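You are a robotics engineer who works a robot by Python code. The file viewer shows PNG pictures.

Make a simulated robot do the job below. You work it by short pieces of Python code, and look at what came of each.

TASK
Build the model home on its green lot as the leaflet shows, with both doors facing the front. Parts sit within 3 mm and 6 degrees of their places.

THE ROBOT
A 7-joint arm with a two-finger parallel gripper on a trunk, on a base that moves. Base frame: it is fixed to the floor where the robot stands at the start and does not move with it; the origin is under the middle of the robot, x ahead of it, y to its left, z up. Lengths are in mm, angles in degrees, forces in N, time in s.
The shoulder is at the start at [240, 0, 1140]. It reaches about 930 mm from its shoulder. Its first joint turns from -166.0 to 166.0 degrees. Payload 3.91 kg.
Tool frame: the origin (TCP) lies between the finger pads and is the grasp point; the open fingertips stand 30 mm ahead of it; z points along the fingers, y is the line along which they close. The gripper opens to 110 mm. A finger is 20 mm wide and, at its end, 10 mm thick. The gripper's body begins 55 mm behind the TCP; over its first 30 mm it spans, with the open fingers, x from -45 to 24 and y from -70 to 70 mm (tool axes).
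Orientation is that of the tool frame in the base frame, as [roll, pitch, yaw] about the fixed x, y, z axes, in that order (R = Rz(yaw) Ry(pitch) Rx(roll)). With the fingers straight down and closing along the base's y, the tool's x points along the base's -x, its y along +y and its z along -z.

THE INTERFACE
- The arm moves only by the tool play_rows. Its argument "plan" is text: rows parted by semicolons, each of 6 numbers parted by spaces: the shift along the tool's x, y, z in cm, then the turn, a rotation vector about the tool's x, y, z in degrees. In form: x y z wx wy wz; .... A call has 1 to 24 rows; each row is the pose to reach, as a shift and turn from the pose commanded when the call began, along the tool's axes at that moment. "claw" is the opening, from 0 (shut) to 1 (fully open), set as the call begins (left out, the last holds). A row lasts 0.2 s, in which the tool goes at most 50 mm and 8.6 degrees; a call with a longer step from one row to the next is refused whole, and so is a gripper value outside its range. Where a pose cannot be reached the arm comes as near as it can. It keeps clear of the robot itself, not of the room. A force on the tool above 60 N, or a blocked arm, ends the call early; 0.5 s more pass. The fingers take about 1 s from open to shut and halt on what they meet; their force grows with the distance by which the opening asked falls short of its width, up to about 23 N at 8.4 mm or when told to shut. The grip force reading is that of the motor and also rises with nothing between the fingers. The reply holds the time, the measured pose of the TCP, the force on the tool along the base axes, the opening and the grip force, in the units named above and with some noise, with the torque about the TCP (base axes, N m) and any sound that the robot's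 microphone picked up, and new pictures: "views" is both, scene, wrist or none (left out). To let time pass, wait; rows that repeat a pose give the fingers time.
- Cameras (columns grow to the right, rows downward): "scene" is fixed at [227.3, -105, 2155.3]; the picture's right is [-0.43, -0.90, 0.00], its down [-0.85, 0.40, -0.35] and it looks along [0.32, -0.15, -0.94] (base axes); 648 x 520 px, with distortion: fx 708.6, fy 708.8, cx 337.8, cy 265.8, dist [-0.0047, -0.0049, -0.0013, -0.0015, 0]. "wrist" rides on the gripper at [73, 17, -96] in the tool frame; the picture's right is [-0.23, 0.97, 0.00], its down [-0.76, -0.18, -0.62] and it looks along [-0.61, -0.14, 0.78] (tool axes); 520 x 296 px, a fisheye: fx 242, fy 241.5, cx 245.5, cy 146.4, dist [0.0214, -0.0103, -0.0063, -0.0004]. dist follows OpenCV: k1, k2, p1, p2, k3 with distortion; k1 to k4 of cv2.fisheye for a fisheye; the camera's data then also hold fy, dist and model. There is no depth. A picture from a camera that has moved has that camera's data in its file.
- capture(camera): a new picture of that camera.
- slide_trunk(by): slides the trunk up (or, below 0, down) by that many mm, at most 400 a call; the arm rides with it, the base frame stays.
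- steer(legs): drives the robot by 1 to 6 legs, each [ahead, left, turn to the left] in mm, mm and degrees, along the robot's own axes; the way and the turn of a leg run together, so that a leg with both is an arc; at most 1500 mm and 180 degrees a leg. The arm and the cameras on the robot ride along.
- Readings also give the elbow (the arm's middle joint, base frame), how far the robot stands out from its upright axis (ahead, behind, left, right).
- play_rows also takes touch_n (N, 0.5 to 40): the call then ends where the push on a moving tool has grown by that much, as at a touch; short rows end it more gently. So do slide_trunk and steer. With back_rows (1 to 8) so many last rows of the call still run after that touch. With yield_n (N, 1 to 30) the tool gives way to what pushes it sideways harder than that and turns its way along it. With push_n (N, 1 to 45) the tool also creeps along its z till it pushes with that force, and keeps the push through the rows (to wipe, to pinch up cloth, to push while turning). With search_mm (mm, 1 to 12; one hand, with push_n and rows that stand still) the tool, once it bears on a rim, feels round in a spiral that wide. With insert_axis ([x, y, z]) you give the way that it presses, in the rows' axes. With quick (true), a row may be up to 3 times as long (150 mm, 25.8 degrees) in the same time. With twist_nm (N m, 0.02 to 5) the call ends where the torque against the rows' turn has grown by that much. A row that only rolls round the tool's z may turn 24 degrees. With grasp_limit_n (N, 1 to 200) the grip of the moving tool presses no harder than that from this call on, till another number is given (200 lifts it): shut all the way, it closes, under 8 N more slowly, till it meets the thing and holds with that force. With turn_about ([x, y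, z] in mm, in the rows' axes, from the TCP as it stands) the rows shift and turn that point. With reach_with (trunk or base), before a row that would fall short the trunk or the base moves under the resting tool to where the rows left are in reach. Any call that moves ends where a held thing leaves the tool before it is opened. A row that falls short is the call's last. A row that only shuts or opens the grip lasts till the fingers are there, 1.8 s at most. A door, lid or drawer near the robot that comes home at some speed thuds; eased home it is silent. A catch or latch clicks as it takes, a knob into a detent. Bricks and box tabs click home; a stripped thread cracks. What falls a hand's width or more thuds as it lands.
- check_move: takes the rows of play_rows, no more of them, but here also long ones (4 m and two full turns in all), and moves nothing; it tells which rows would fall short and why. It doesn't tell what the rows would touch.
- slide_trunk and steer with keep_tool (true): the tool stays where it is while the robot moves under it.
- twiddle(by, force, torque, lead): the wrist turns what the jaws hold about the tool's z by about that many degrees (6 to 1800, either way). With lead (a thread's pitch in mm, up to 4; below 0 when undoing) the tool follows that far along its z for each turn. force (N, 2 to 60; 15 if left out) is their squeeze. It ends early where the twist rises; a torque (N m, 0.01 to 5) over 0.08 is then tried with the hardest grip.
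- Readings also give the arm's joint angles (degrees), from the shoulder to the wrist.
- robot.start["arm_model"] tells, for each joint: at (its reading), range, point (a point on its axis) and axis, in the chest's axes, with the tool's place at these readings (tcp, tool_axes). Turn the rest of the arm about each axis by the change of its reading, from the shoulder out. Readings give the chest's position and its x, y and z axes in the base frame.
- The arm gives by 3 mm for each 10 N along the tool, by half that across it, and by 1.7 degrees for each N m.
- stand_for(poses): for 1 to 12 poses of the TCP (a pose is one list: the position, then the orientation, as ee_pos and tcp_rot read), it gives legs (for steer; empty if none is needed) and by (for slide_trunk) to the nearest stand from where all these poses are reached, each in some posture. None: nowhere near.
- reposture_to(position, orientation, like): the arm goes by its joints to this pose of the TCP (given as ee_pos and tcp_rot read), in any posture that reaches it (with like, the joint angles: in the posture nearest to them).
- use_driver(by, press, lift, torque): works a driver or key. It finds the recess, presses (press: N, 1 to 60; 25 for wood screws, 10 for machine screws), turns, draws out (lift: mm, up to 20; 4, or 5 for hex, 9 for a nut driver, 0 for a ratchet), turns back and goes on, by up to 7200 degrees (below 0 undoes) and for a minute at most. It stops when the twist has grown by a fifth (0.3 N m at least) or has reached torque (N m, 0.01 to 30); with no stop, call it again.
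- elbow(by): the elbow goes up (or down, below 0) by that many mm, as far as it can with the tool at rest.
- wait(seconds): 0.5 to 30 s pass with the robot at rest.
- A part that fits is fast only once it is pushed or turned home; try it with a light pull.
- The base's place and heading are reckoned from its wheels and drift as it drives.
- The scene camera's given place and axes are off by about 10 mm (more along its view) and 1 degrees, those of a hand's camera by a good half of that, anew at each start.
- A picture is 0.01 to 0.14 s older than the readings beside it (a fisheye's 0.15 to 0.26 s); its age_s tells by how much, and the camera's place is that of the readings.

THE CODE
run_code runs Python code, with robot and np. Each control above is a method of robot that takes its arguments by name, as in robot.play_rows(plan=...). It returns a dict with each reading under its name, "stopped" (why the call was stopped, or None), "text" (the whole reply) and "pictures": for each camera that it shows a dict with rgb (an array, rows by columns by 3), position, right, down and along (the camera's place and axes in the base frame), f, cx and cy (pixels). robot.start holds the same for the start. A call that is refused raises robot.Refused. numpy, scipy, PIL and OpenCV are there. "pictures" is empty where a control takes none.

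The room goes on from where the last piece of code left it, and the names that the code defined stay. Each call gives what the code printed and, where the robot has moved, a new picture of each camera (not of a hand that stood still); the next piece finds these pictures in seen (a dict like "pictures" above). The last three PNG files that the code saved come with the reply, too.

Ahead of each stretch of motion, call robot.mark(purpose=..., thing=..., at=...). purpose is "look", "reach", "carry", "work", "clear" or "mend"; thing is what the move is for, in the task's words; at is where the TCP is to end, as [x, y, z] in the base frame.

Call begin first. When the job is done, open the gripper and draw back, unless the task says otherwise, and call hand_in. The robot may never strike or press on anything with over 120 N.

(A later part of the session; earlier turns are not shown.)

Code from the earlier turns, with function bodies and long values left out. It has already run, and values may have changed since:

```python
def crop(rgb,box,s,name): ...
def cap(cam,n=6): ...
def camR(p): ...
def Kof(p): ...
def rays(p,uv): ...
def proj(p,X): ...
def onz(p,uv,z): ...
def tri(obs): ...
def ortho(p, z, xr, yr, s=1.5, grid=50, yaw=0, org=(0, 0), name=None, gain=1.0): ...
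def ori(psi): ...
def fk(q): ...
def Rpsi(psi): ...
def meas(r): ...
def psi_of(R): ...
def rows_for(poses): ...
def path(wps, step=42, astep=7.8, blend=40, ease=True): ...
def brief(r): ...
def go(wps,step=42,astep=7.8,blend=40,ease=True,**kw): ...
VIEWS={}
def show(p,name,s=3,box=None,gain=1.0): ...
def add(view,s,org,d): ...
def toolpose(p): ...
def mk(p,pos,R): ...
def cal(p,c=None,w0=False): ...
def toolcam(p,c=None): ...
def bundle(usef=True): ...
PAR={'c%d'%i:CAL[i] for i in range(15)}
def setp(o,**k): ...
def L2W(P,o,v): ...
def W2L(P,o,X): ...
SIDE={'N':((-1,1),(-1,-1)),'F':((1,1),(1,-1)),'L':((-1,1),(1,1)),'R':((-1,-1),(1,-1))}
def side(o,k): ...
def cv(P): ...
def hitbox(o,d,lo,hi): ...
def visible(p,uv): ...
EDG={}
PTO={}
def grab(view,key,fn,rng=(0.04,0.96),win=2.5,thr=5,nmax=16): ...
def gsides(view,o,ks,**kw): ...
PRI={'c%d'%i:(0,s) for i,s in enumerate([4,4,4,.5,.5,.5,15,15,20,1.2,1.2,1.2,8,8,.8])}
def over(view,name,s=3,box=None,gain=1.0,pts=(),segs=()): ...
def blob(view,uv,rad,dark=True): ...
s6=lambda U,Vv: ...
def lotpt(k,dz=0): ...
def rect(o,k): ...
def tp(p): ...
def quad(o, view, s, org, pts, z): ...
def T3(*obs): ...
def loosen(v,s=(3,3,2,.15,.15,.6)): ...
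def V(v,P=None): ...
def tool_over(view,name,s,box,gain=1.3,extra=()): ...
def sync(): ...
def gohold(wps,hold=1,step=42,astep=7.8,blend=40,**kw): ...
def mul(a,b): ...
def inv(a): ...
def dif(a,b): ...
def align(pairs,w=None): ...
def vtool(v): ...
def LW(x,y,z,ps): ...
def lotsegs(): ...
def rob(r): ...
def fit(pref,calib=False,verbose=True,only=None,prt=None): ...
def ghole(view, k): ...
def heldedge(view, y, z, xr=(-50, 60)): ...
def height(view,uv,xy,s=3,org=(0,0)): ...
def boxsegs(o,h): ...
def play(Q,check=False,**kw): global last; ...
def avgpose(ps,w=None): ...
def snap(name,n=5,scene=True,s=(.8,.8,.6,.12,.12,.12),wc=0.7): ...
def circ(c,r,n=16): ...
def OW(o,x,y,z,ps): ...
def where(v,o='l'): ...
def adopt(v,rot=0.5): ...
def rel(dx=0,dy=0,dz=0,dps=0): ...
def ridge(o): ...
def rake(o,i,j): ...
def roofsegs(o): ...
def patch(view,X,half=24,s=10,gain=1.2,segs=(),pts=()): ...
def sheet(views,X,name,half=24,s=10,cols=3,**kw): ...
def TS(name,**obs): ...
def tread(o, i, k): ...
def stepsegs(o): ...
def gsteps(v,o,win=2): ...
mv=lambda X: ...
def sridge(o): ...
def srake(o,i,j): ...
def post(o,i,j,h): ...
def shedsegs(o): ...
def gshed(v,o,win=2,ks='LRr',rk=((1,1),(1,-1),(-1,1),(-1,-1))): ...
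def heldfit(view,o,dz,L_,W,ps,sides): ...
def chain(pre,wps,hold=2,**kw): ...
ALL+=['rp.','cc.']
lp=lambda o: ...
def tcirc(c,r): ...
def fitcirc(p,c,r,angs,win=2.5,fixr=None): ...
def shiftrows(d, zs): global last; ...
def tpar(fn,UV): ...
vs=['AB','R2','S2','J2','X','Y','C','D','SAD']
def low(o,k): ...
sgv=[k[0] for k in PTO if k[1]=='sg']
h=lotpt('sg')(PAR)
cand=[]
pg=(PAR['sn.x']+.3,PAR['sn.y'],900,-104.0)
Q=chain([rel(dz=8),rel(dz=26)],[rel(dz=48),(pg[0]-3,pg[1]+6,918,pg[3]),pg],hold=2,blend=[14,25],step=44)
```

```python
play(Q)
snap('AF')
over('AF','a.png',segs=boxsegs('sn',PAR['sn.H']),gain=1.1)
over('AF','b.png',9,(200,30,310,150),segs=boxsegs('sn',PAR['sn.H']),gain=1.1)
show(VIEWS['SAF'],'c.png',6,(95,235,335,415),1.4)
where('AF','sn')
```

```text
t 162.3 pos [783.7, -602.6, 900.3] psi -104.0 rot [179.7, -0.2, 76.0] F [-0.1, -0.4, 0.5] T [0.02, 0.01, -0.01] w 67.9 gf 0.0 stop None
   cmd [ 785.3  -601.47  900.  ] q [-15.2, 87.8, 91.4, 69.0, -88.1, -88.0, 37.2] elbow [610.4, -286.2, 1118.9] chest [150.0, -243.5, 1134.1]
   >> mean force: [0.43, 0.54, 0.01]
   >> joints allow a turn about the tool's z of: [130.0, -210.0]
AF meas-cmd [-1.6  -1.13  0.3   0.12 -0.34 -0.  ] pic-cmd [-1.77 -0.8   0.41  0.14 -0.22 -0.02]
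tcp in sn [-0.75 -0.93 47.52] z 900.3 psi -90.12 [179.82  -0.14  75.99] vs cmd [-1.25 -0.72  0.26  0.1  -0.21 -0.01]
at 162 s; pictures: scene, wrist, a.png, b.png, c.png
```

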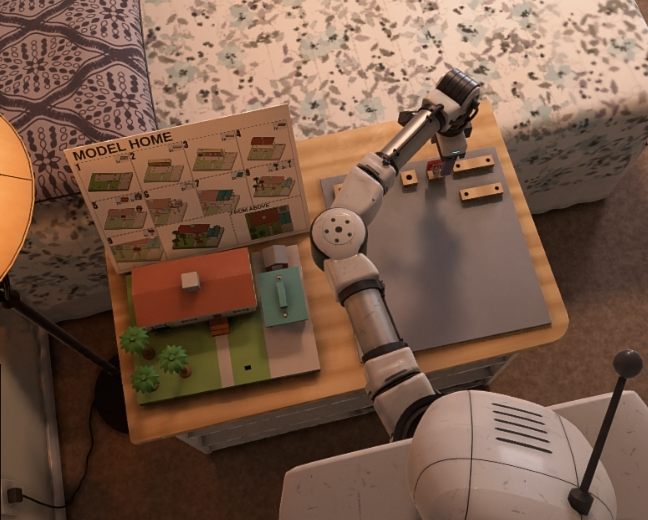

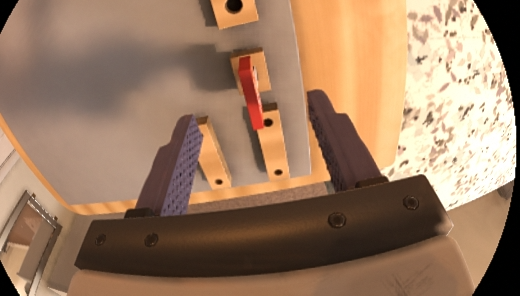

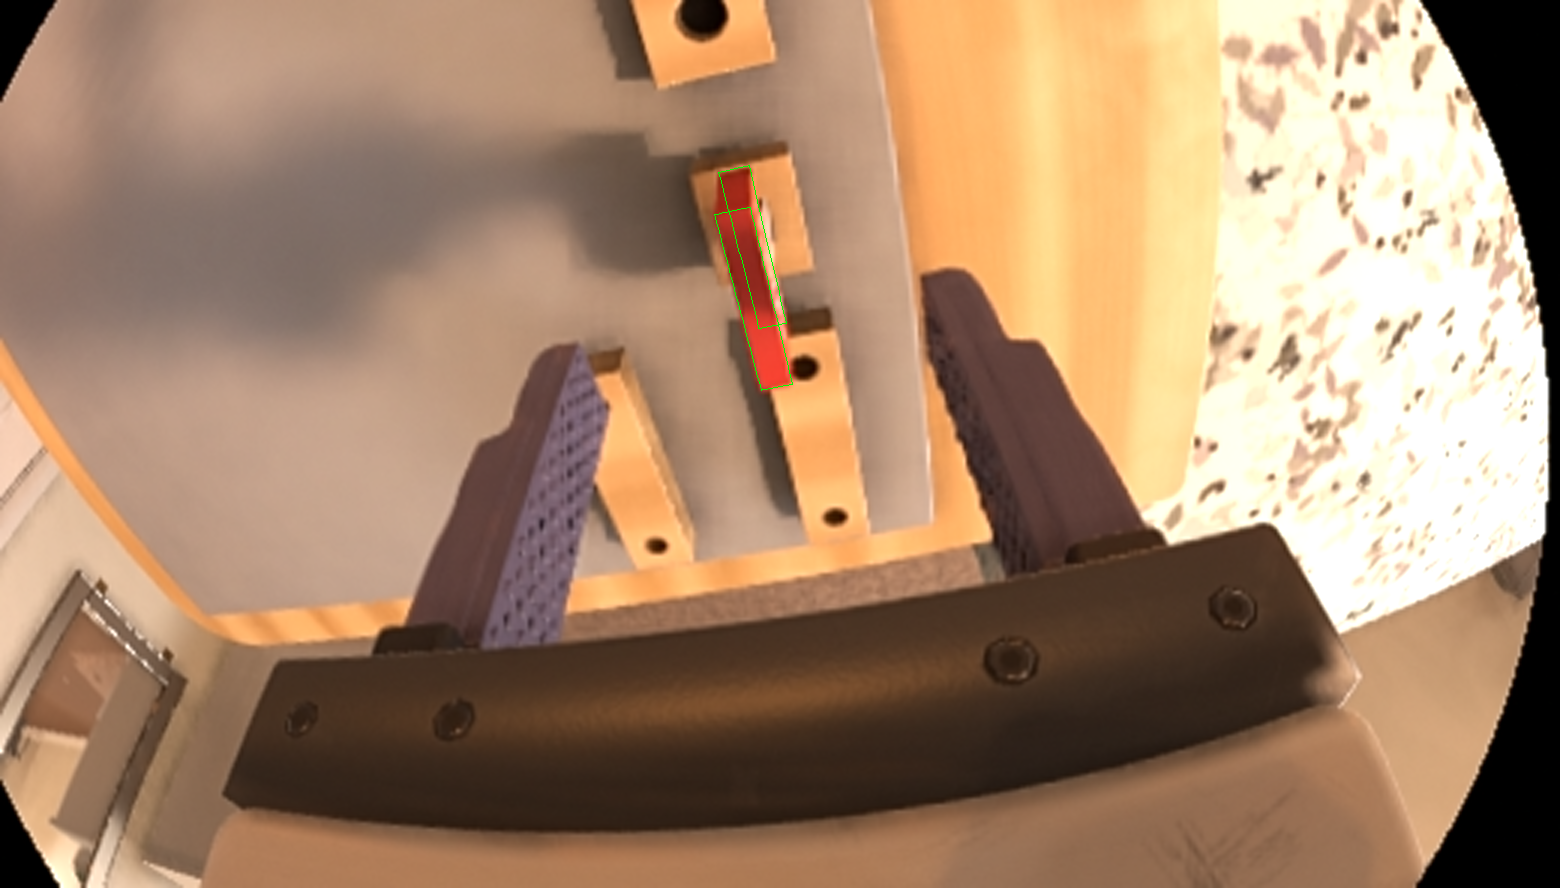

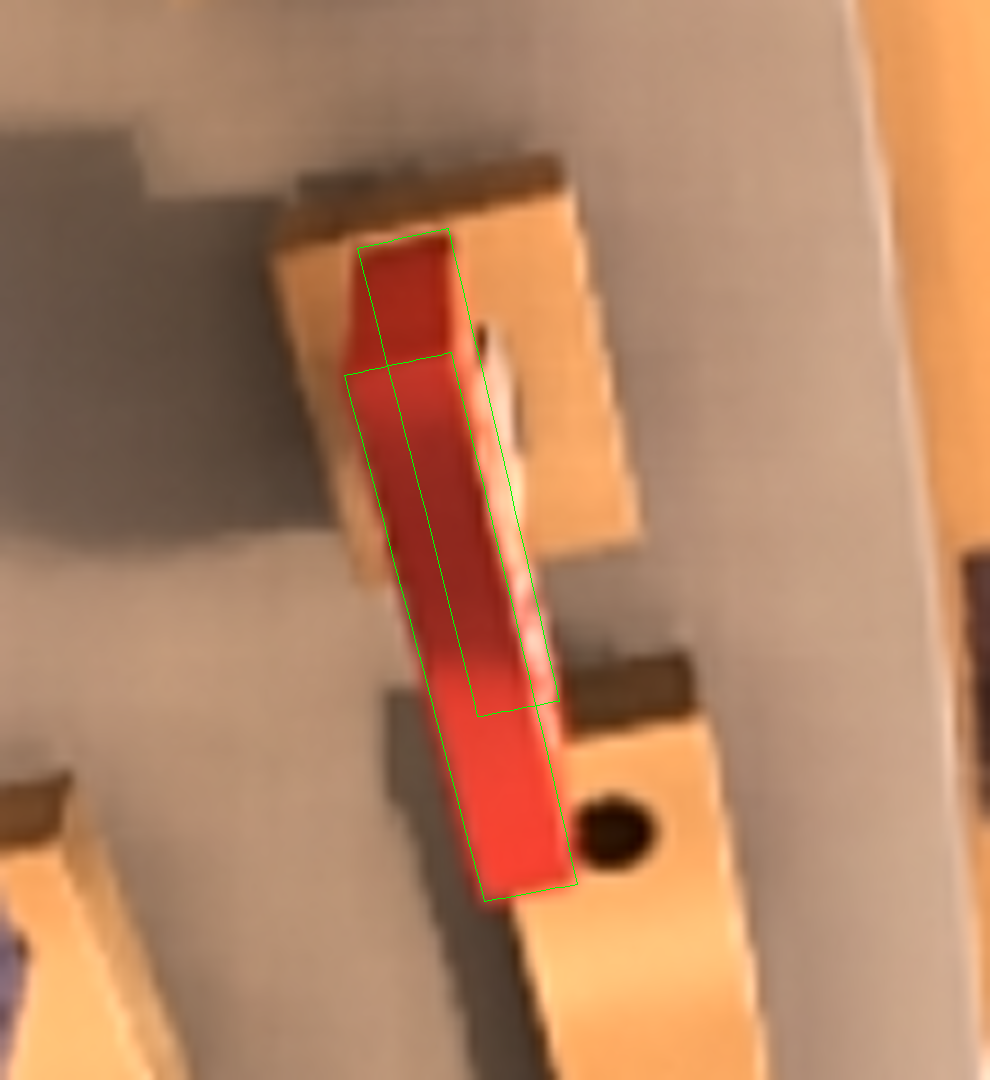

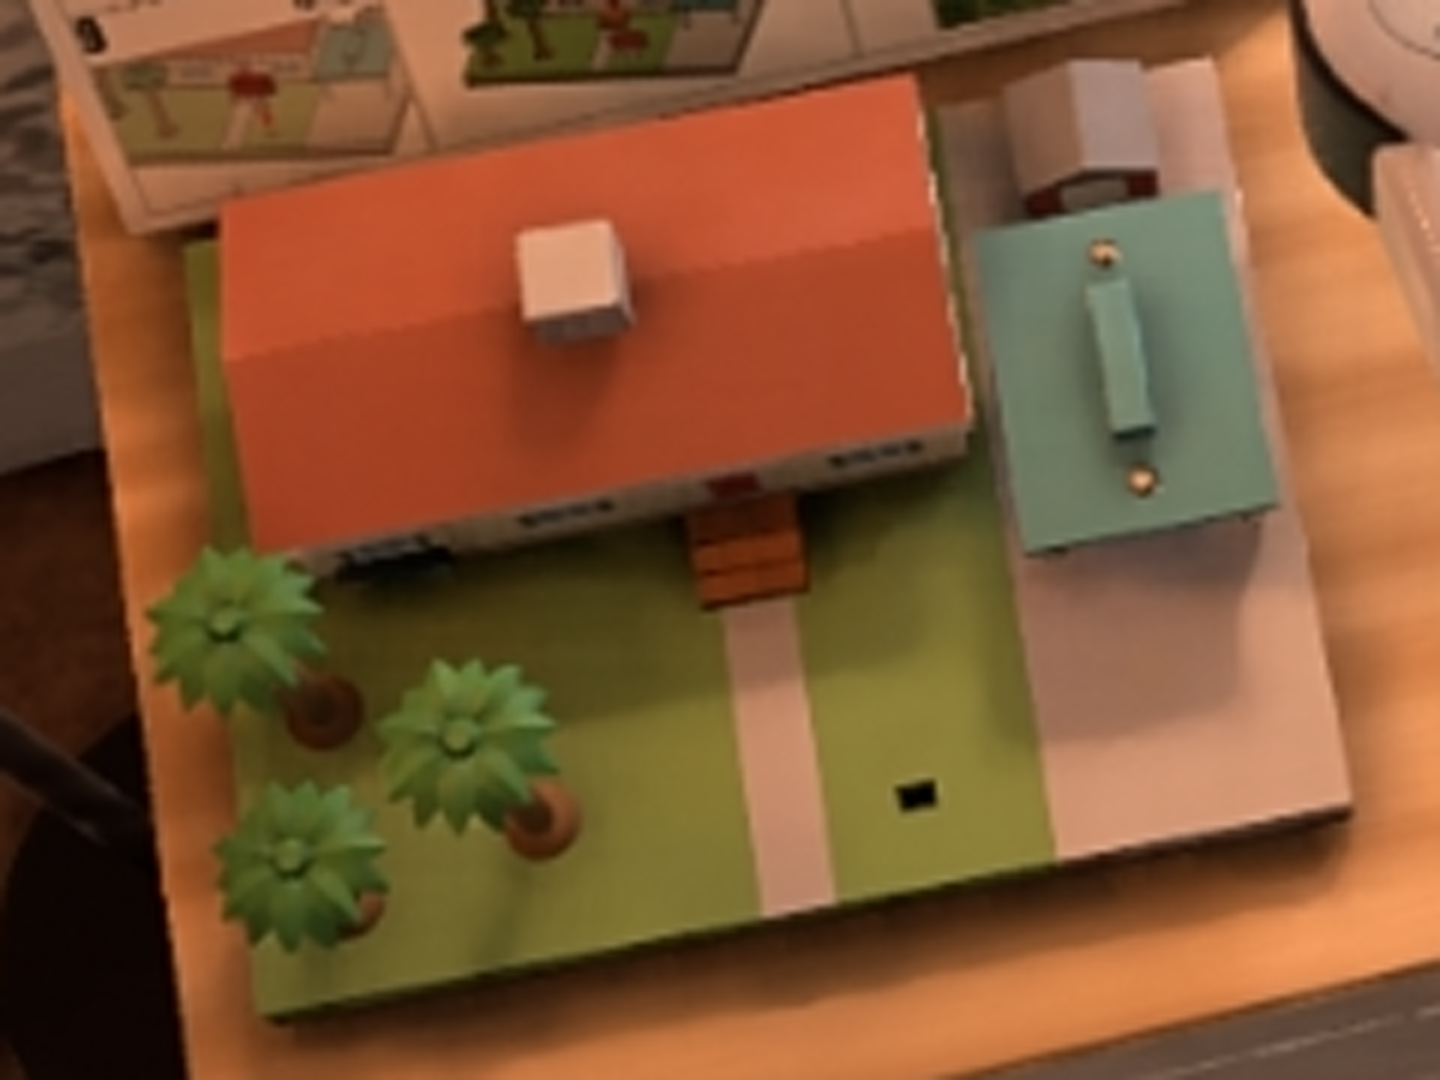

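```python
quad('so','AF',9,(200,30),[(272,254),(360,584),(642,533),(572,191)],801.7)
PRI['so.z']=(801.7,.3)
for it in range(2):
    gsides('AF','so','NF',rng=(.1,.9),win=1.5); gsides('AF','so','L',rng=[(.05,.25),(.68,.95)],win=1.5); gsides('AF','so','R',rng=[(.68,.95)] if np.dot(side('so','R')(PAR)[1]-side('so','R')(PAR)[0],[1,0,0])>0 else [(.05,.32)],win=1.5)
    gsides('AF','sn','NLR',rng=(.12,.88),win=1.3,thr=3); grab('AF','snLlow',low('sn','L'),rng=(.15,.85),win=1.3)
    fit(['so.','sn.'])
where('AF','so'); where('AF','sn')
over('AF','b.png',9,(200,30,310,150),gain=1.1)
```

```text
so [785.1, -601.5, 801.7, -14.5, 35.1, 27.9]
sn.x=784.94(0.09), sn.y=-601.42(0.10), sn.a=-13.78(0.25), sn.z=852.80(0.12), sn.L=45.26(0.15), sn.W=7.54(0.15), sn.H=29.54(0.17), so.x=784.90(0.14), so.y=-602.03(0.20), so.a=-13.66(0.70), so.z=801.70(0.30), so.L=35.80(0.32), so.W=28.12(0.26)
bad: {} rms 0.23 n 27
sn.x=784.94(0.09), sn.y=-601.43(0.10), sn.a=-13.77(0.25), sn.z=852.80(0.12), sn.L=45.29(0.15), sn.W=7.54(0.15), sn.H=29.54(0.17), so.x=784.89(0.14), so.y=-602.02(0.20), so.a=-13.64(0.71), so.z=801.70(0.30), so.L=35.78(0.32), so.W=28.10(0.26)
bad: {} rms 0.23 n 27
tcp in so [-0.78 -0.36 98.56] z 900.3 psi -90.37 [179.82  -0.14  75.99] vs cmd [-1.25 -0.72  0.26  0.1  -0.21 -0.01]
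tcp in sn [-0.68 -0.94 47.46] z 900.3 psi -90.24 [179.82  -0.14  75.99] vs cmd [-1.25 -0.72  0.26  0.1  -0.21 -0.01]
at 162 s; pictures: b.png
```

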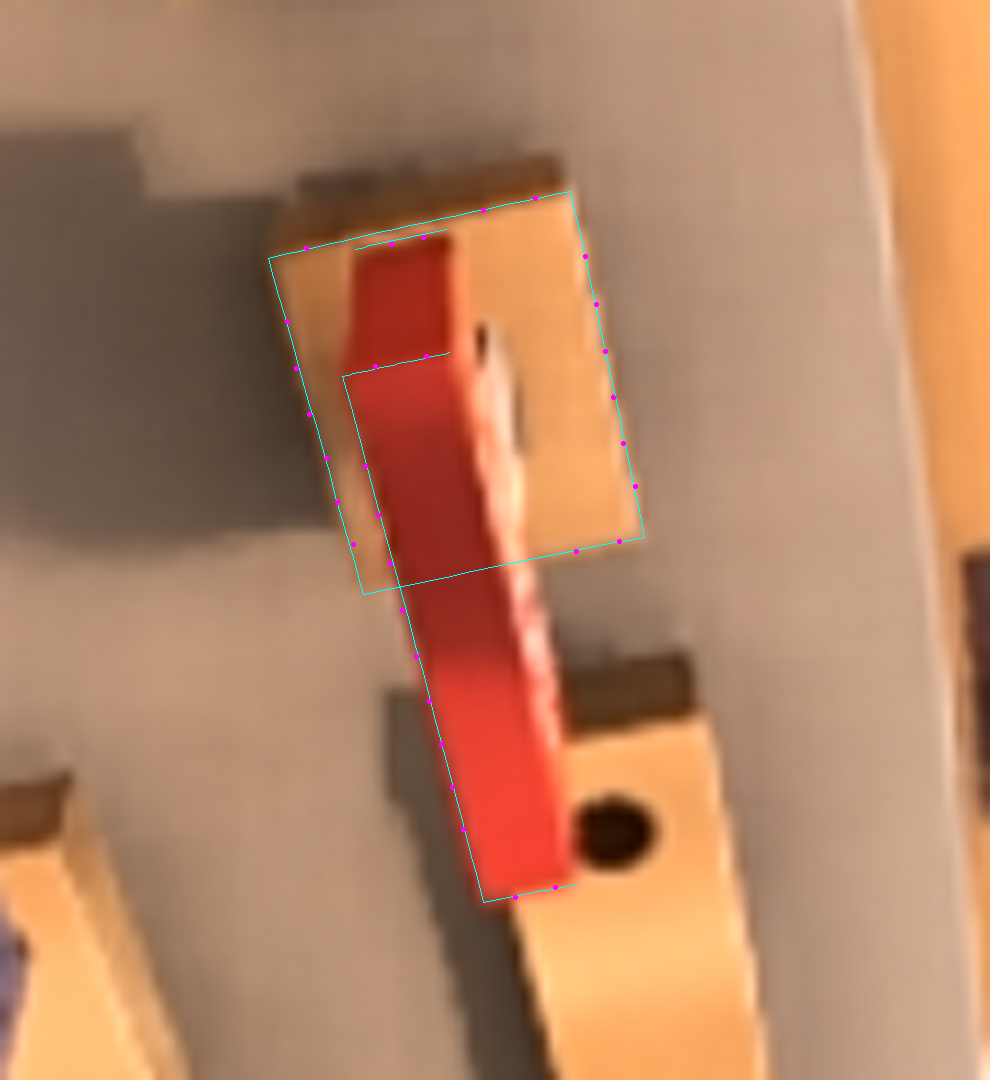

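```python
adopt('AF',rot=.5)
g=(784.9,-601.7,867.5,-103.8)
robot.mark(purpose='reach',thing='FOR SALE sign',at=list(g[:3]))
go([g],step=12,claw=20/110,grasp_limit_n=200)
play([g],claw=0)
snap('AG',scene=False)
where('AG','so')
over('AG','a.png',6,(170,50,340,210),segs=boxsegs('sn',PAR['sn.H'])+boxsegs('so',0),gain=1.2)
```

```text
t 163.7 pos [785.3, -601.8, 868.1] psi -104.0 rot [-180.0, 0.2, 76.0] F [0.1, -0.3, 0.6] T [0.01, 0.03, -0.01] w 20.1 gf 0.0 stop None
   cmd [ 784.9 -601.7  867.5] q [-15.1, 84.7, 92.2, 67.9, -86.1, -85.9, 38.0] elbow [607.8, -286.1, 1099.6] chest [150.1, -243.6, 1134.1]
   >> joints allow a turn about the tool's z of: [130.0, -210.0]
t 164.7 pos [785.3, -601.8, 868.1] psi -104.0 rot [-180.0, 0.2, 76.0] F [-0.5, 0.4, -0.7] T [0.03, 0.01, -0.01] w 7.1 gf 23.2 stop None
   cmd [ 784.9 -601.7  867.5] q [-15.1, 84.7, 92.2, 67.9, -86.1, -85.9, 38.0] elbow [607.8, -286.1, 1099.6] chest [150.1, -243.5, 1134.1]
   >> mean force: [0.21, -0.16, -0.04]
   >> joints allow a turn about the tool's z of: [130.0, -210.0]
AG meas-cmd [ 0.4  -0.1   0.6  -0.19  0.05 -0.2 ] pic-cmd [ 0.61  0.82 -0.11 -0.26  0.15 -0.14]
tcp in so [ 0.23  0.66 65.98] z 867.7 psi -90.29 [-179.97    0.18   76.07] vs cmd [ 0.37  0.27  0.18 -0.17  0.07 -0.13]
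at 165 s; pictures: scene, wrist, a.png
```

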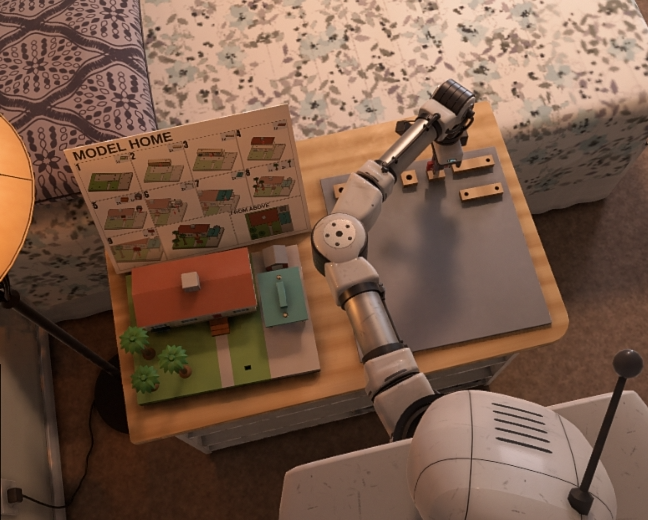

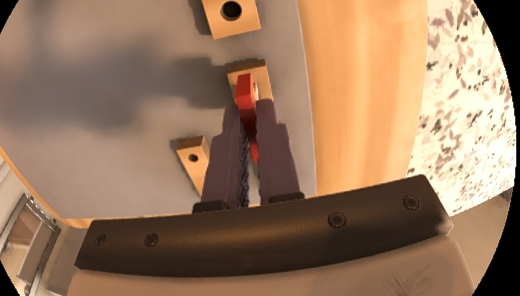

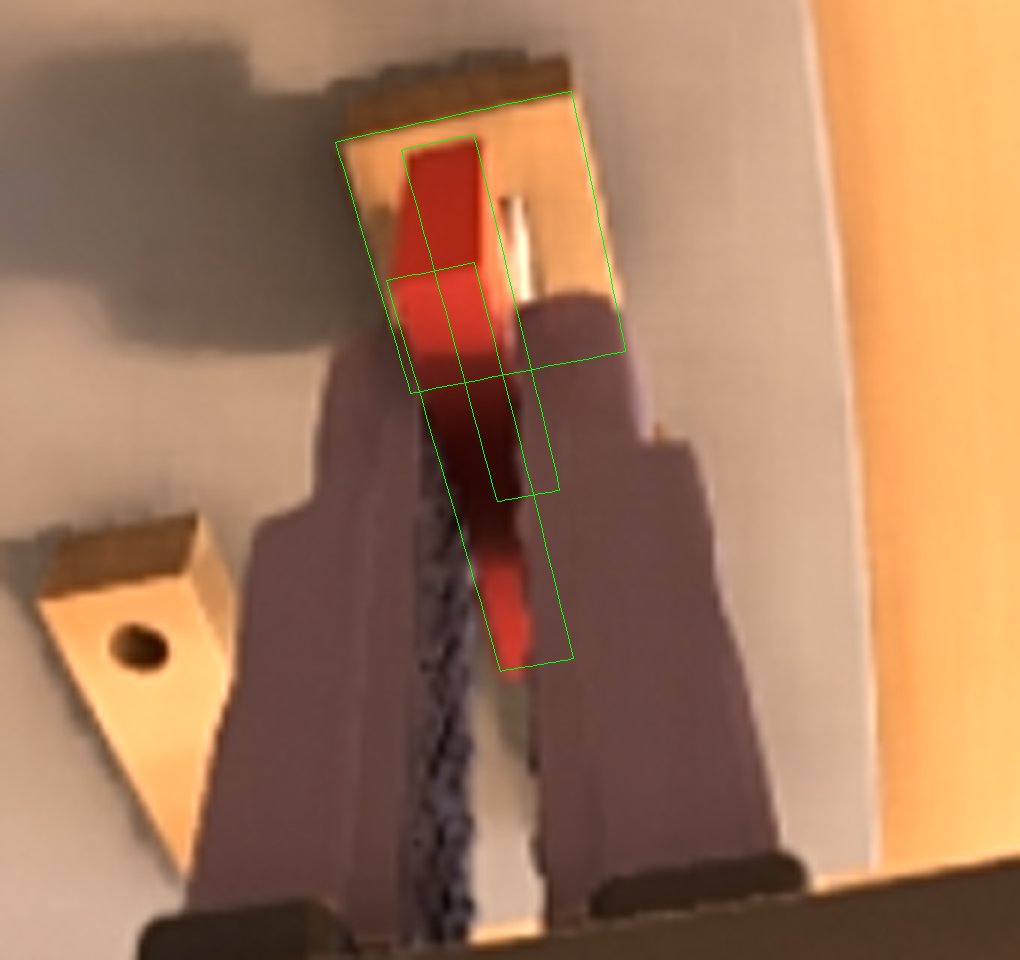

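```python
gsides('AG','so','L',rng=(.1,.9),win=1.5)
print(SIDE)
gsides('AG','so','NF',rng=(.08,.65),win=1.5)
fit(['so.','sn.','v.AG','v.AF'],verbose=True,prt=['so.','sn.']); where('AG','so')
t,R=vtool('AG'); POST=R.inv().apply(np.array([PAR['so.x'],PAR['so.y'],PAR['so.z']])-t); print('hole centre in tool',POST)
end=LW(-104.8,-46.5,897,-90)
robot.mark(purpose='carry',thing='FOR SALE sign',at=list(LW(-104.8,-39.5,868,-90)[:3]))
Q=chain([rel(dz=5),rel(dz=14),rel(dz=24)],[rel(dz=52),LW(25,-215,966,-90),LW(-72,-88,966,-90),LW(-104.8,-46.5,925,-90),end],hold=2,blend=[22,60,30,20],step=44)
print(len(Q))
for q in Q: print(np.round(W2L(PAR,'l',q[:3])[:2],1),np.round(q[2]-82,1))
play(Q,check=True)
```

```text
{'N': ((-1, 1), (-1, -1)), 'F': ((1, 1), (1, -1)), 'L': ((-1, 1), (1, 1)), 'R': ((-1, -1), (1, -1))}
sn.x=785.00(0.10), sn.y=-601.47(0.12), sn.a=-13.85(0.26), sn.z=852.73(0.13), sn.L=45.32(0.15), sn.W=7.54(0.15), sn.H=29.56(0.17), so.x=785.13(0.24), so.y=-602.00(0.26), so.a=-13.76(0.56), so.z=801.71(0.30), so.L=35.76(0.33), so.W=28.29(0.19)
bad: {} rms 0.21 n 30
tcp in so [-0.31  0.91 65.77] z 867.5 psi -90.16 [-179.96    0.17   76.08] vs cmd [ 0.14  0.66 -0.02 -0.16  0.08 -0.12]
hole centre in tool [-0.71  0.36 65.77]
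22
[ 242.9 -506.4] 790.5
[ 242.9 -506.4] 799.5
[ 242.9 -506.4] 809.5
[ 242.  -505.1] 826.1
[ 225.5 -483. ] 841.2
[ 200.5 -449.7] 846.5
[ 175.6 -416.4] 851.9
[ 150.7 -383.1] 857.2
[ 125.8 -349.8] 862.5
[ 100.9 -316.5] 867.8
[  76.  -283.1] 873.1
[  51.  -249.8] 878.3
[  25.9 -216.4] 882.0
[   0.6 -183.1] 883.8
[ -24.9 -149.7] 884.0
[ -50.3 -116.4] 884.0
[-75.3 -84. ] 876.7
[-96.6 -56.9] 853.1
[-104.7  -46.7] 827.6
[-104.8  -46.5] 815.0
[-104.8  -46.5] 815.0
[-104.8  -46.5] 815.0
22 every row is in reach
at 165 s; pictures: scene, wrist
```

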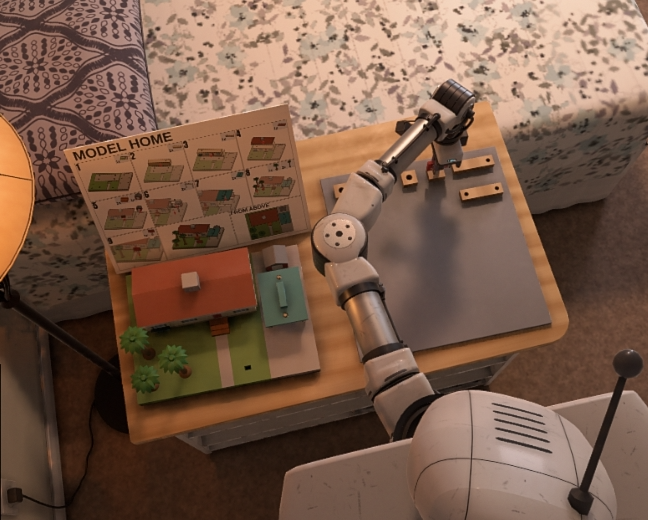

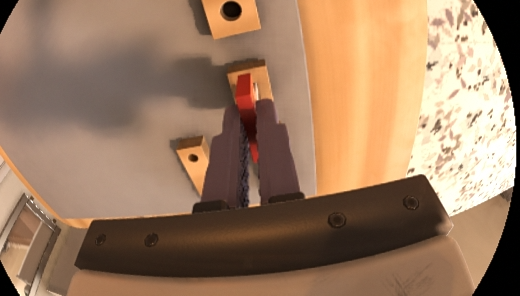

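```python
play(Q)
snap('AH')
setp('sgh',L=13,W=9)
over('AH','a.png',segs=lotsegs()+boxsegs('sgh',0),gain=1.6)
over('AH','b.png',12,(210,40,290,120),segs=boxsegs('sgh',0),gain=1.6)
over('AG','c.png',12,(210,40,290,120),gain=1.2)
where('AH')
```

```text
t 169.2 pos [565.3, -68.0, 896.2] psi -104.5 rot [-179.8, 0.1, 75.5] F [-0.2, 0.1, -0.4] T [0.0, -0.02, -0.02] w 7.1 gf 23.3 stop None
   cmd [563.28 -69.42 897.  ] q [-109.4, 84.5, 92.9, 128.7, -84.1, -91.4, 72.1] elbow [242.1, 95.3, 1099.1] chest [150.1, -243.5, 1133.6]
   >> mean force: [0.25, 0.32, -0.2]
   >> joints allow a turn about the tool's z of: [100.0, -250.0]
AH meas-cmd [ 2.02  1.42 -0.8  -0.05  0.22 -0.01] pic-cmd [ 1.18  0.82 -0.48 -0.07  0.23  0.11]
tcp in l [-103.86  -45.4    94.73] z 896.5 psi -89.96 [-179.85    0.08   75.55] vs cmd [ 1.18  0.83 -0.47 -0.04  0.17  0.04]
at 169 s; pictures: scene, wrist, a.png, b.png, c.png
```

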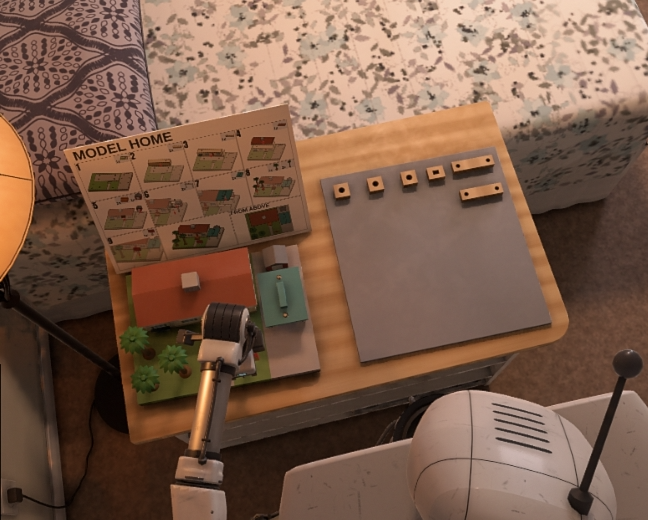

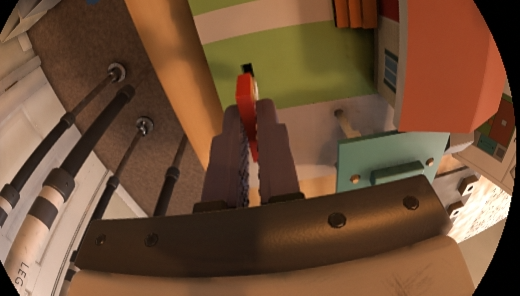

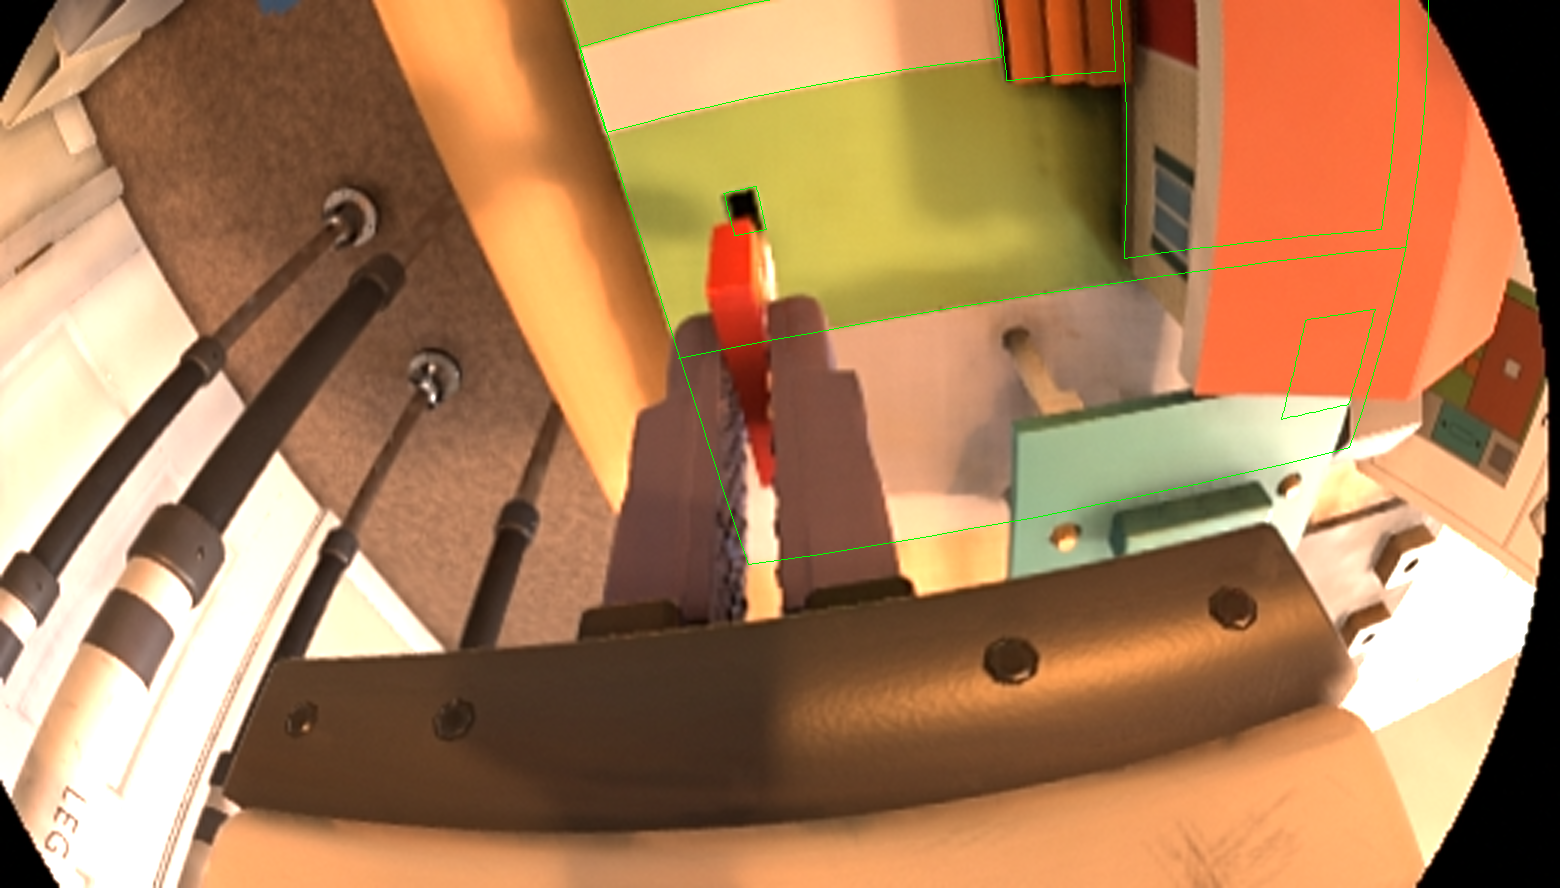

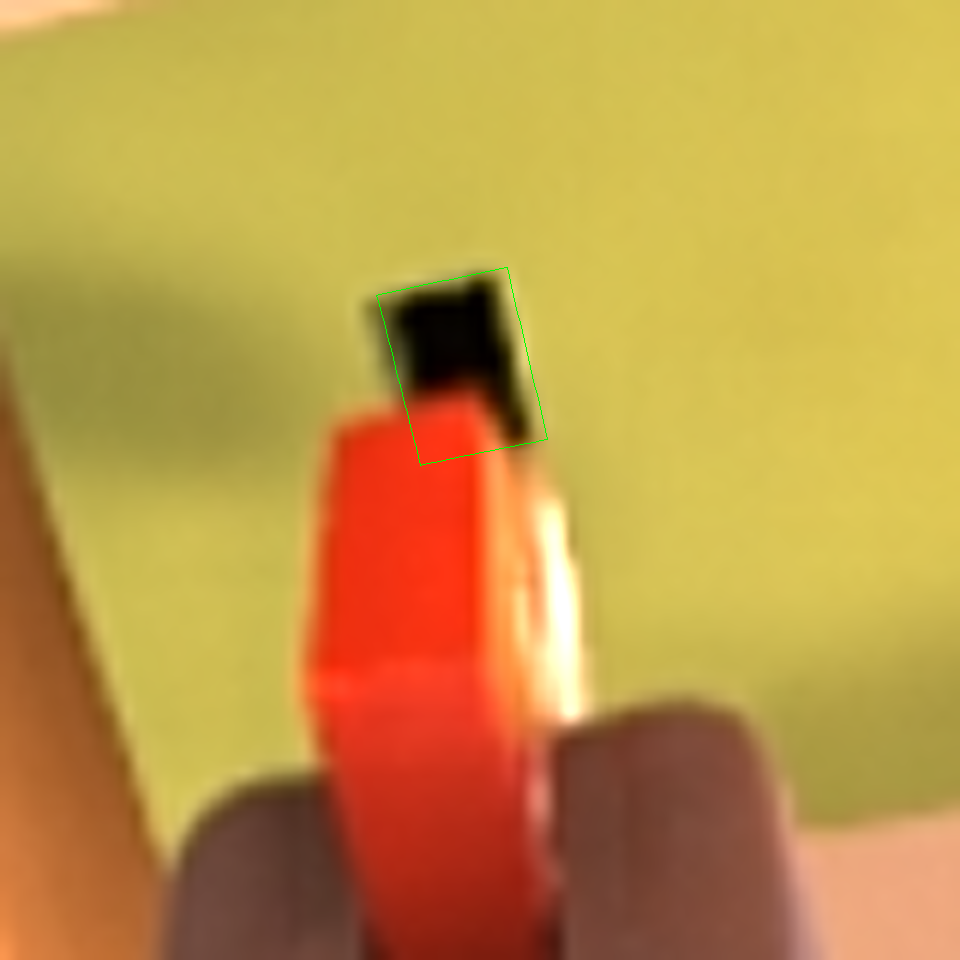

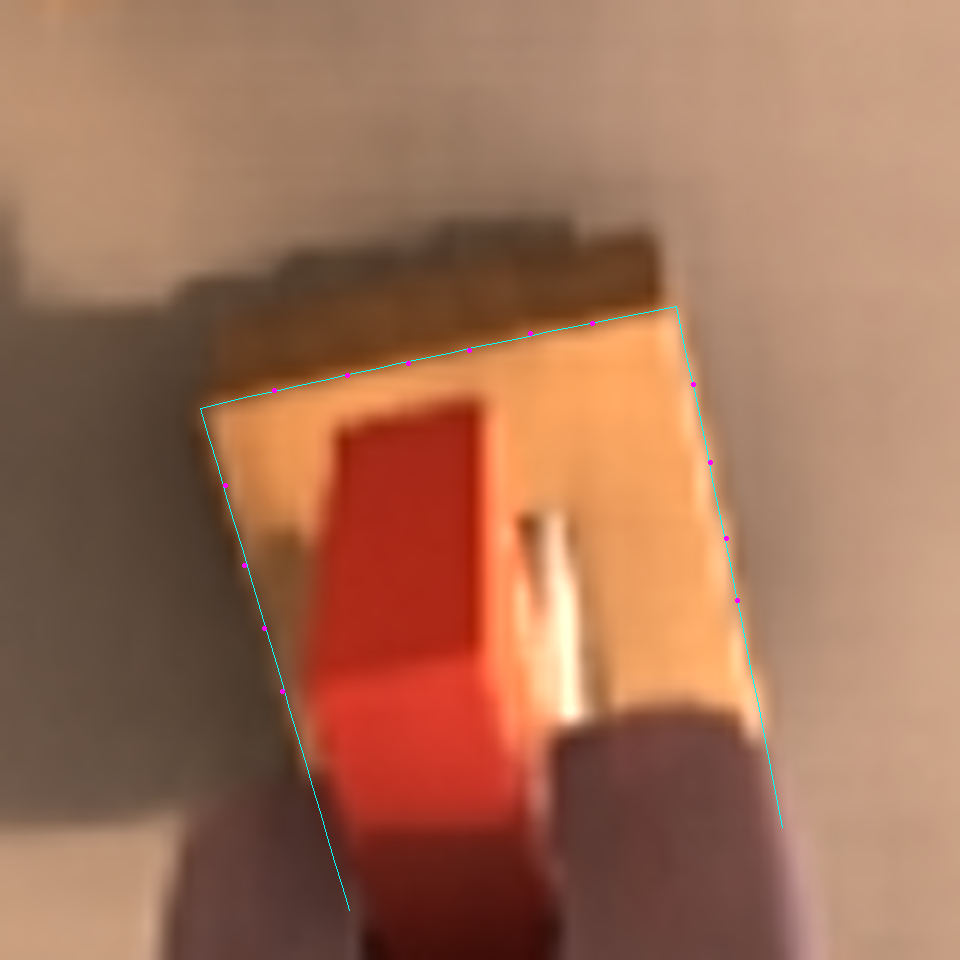

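```python
p=V('AH')
a=tpar(side('l','N'),[(570,12),(660,300)]); gsides('AH','l','N',rng=tuple(a),win=1.5,thr=4)
b=tpar(rect('drv','L'),[(840,328),(1100,286)]); grab('AH','drvL',rect('drv','L'),rng=tuple(b),win=2,thr=4)
grab('AH','walkL',rect('walk','L'),rng=(.04,.45),win=2); grab('AH','walkR',rect('walk','R'),rng=(.04,.95),win=2)
fit(ALL,True,False); where('AH')
h=lotpt('sg')(PAR); setp('sgh',x=h[0],y=h[1],a=PAR['l.a'],z=h[2],L=13,W=9)
PRI['sgh.z']=(h[2],.05); PRI['sgh.a']=(PAR['l.a'],.05); PRI['sgh.L']=(13,.2); PRI['sgh.W']=(9,.2)
gsides('AH','sgh','L',rng=(.2,.85),win=1.3); gsides('AH','sgh','F',rng=(.12,.8),win=1.3)
fit(['sgh.']); print('slot',W2L(PAR,'l',(PAR['sgh.x'],PAR['sgh.y'],h[2])),PAR['h.sgx'],PAR['h.sgy'])
heldfit('AH','snh',-14.8,45.6,7.8,-90,[('N',(.03,.12)),('L',(.2,.8)),('R',(.05,.35))])
t,R=vtool('AH'); pl=W2L(PAR,'l',t+R.apply([POST[0],0.15,77.8])); print('post',pl)
d=np.array([PAR['h.sgx'],PAR['h.sgy']])-pl[:2]; print(d)
over('AH','b.png',8,(190,40,310,175),segs=boxsegs('sgh',0)+boxsegs('snh',29.6),gain=1.4)
```

```text
tcp in l [-103.27  -45.03   95.1 ] z 896.9 psi -90.00 [-179.89    0.09   75.51] vs cmd [ 1.8   1.05 -0.15 -0.06  0.13 -0.  ]
sgh.x=564.37(0.23), sgh.y=-63.27(0.24), sgh.a=-14.49(0.05), sgh.z=801.76(0.05), sgh.L=13.00(0.20), sgh.W=9.00(0.20)
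bad: {} rms 0.08 n 2
slot [-105.23  -40.27    0.  ] -104.85844564040416 -40.100525948517344
snh.x=564.89(26.92), snh.y=-68.81(13.25), snh.a=-26.20(8.68), snh.z=882.05(0.50), snh.L=45.60(0.15), snh.W=7.80(0.15)
bad: {} rms 0.01 n 1
tcp in snh [-0.03  0.49 14.8 ] z 896.9 psi -78.29 [-179.89    0.09   75.51] vs cmd [ 1.8   1.05 -0.15 -0.06  0.13 -0.  ]
post [-103.27  -45.87   17.3 ]
[-1.59  5.77]
at 169 s; pictures: b.png
```

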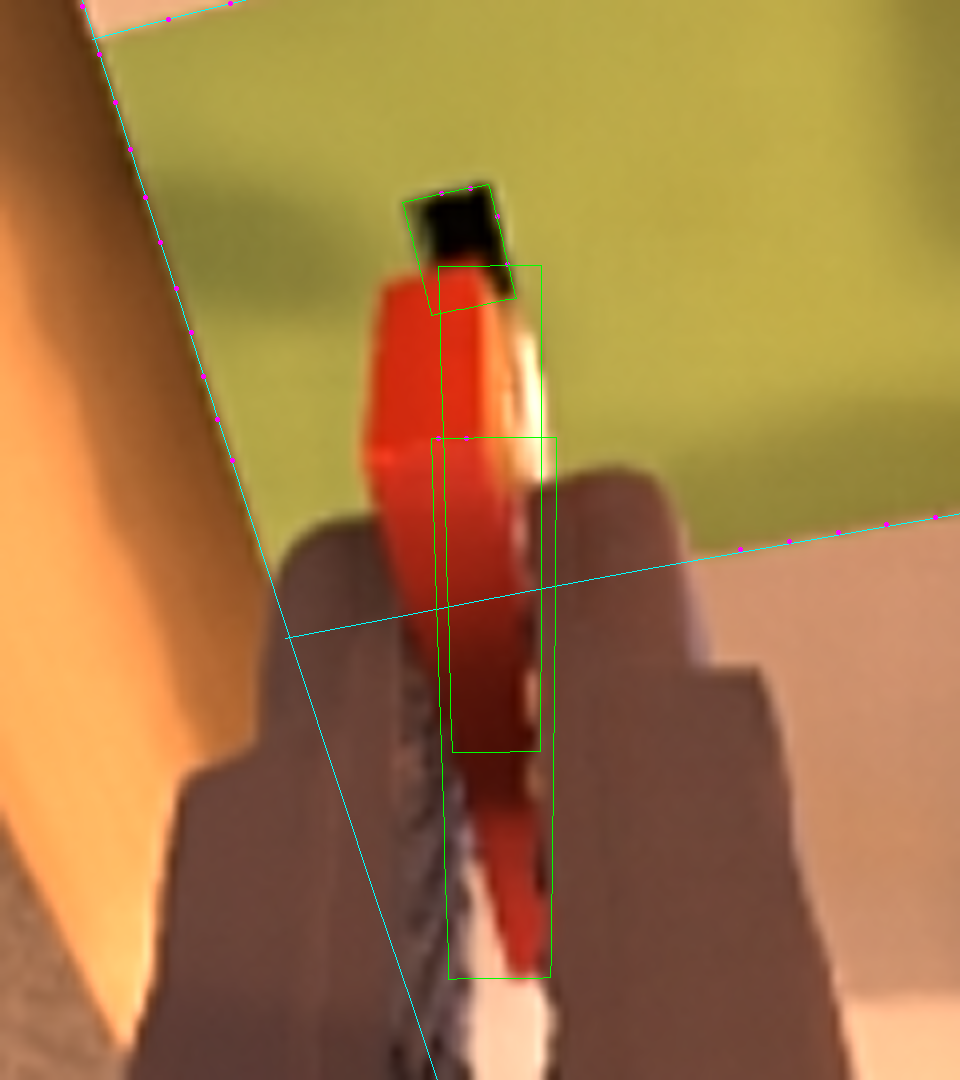

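```python
for k in [k for k in EDG if k[1].startswith('snh')]: EDG.pop(k)
d=np.array([-1.7,5.7])
adopt('AH',rot=0)
Q=shiftrows(d*.55,(894,))+shiftrows(d,(890,885.5,881.5,877.5,873.5,869.5,866.5,864.5))
robot.mark(purpose='carry',thing='FOR SALE sign',at=[float(Q[-1][0]),float(Q[-1][1]),867.5])
play(Q,touch_n=4)
snap('AI',scene=False); where('AI')
over('AI','a.png',segs=lotsegs()+boxsegs('sgh',0),gain=1.6)
over('AI','b.png',12,(210,40,290,120),gain=1.6)
```

```text
t 171.8 pos [564.7, -61.5, 866.9] psi -104.4 rot [-179.8, 0.1, 75.6] F [0.2, 0.2, 0.1] T [0.04, -0.03, -0.01] w 7.1 gf 22.9 stop stopped in row 9: the force on the tool changed by as much as was asked; the commanded pose now lies on the row's line, as far along as the tool got
   cmd [564.86 -62.42 866.74] q [-110.1, 82.4, 96.7, 127.4, -80.1, -89.5, 73.6] elbow [239.4, 90.3, 1082.3] chest [150.1, -243.6, 1133.6]
   >> joints allow a turn about the tool's z of: [100.0, -250.0]
   >> stopped in row 9: the force on the tool changed by as much as was asked; the commanded pose now lies on the row's line, as far along as the tool got
AI meas-cmd [-0.16  0.92  0.16 -0.05  0.22  0.09] pic-cmd [-1.39 -0.45 -0.17 -0.13  0.18  0.05]
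tcp in l [-105.57  -39.31   64.98] z 866.7 psi -89.95 [-179.87    0.1    75.56] vs cmd [-0.57  0.18 -0.   -0.07  0.15  0.05]
at 172 s; pictures: scene, wrist, a.png, b.png
```

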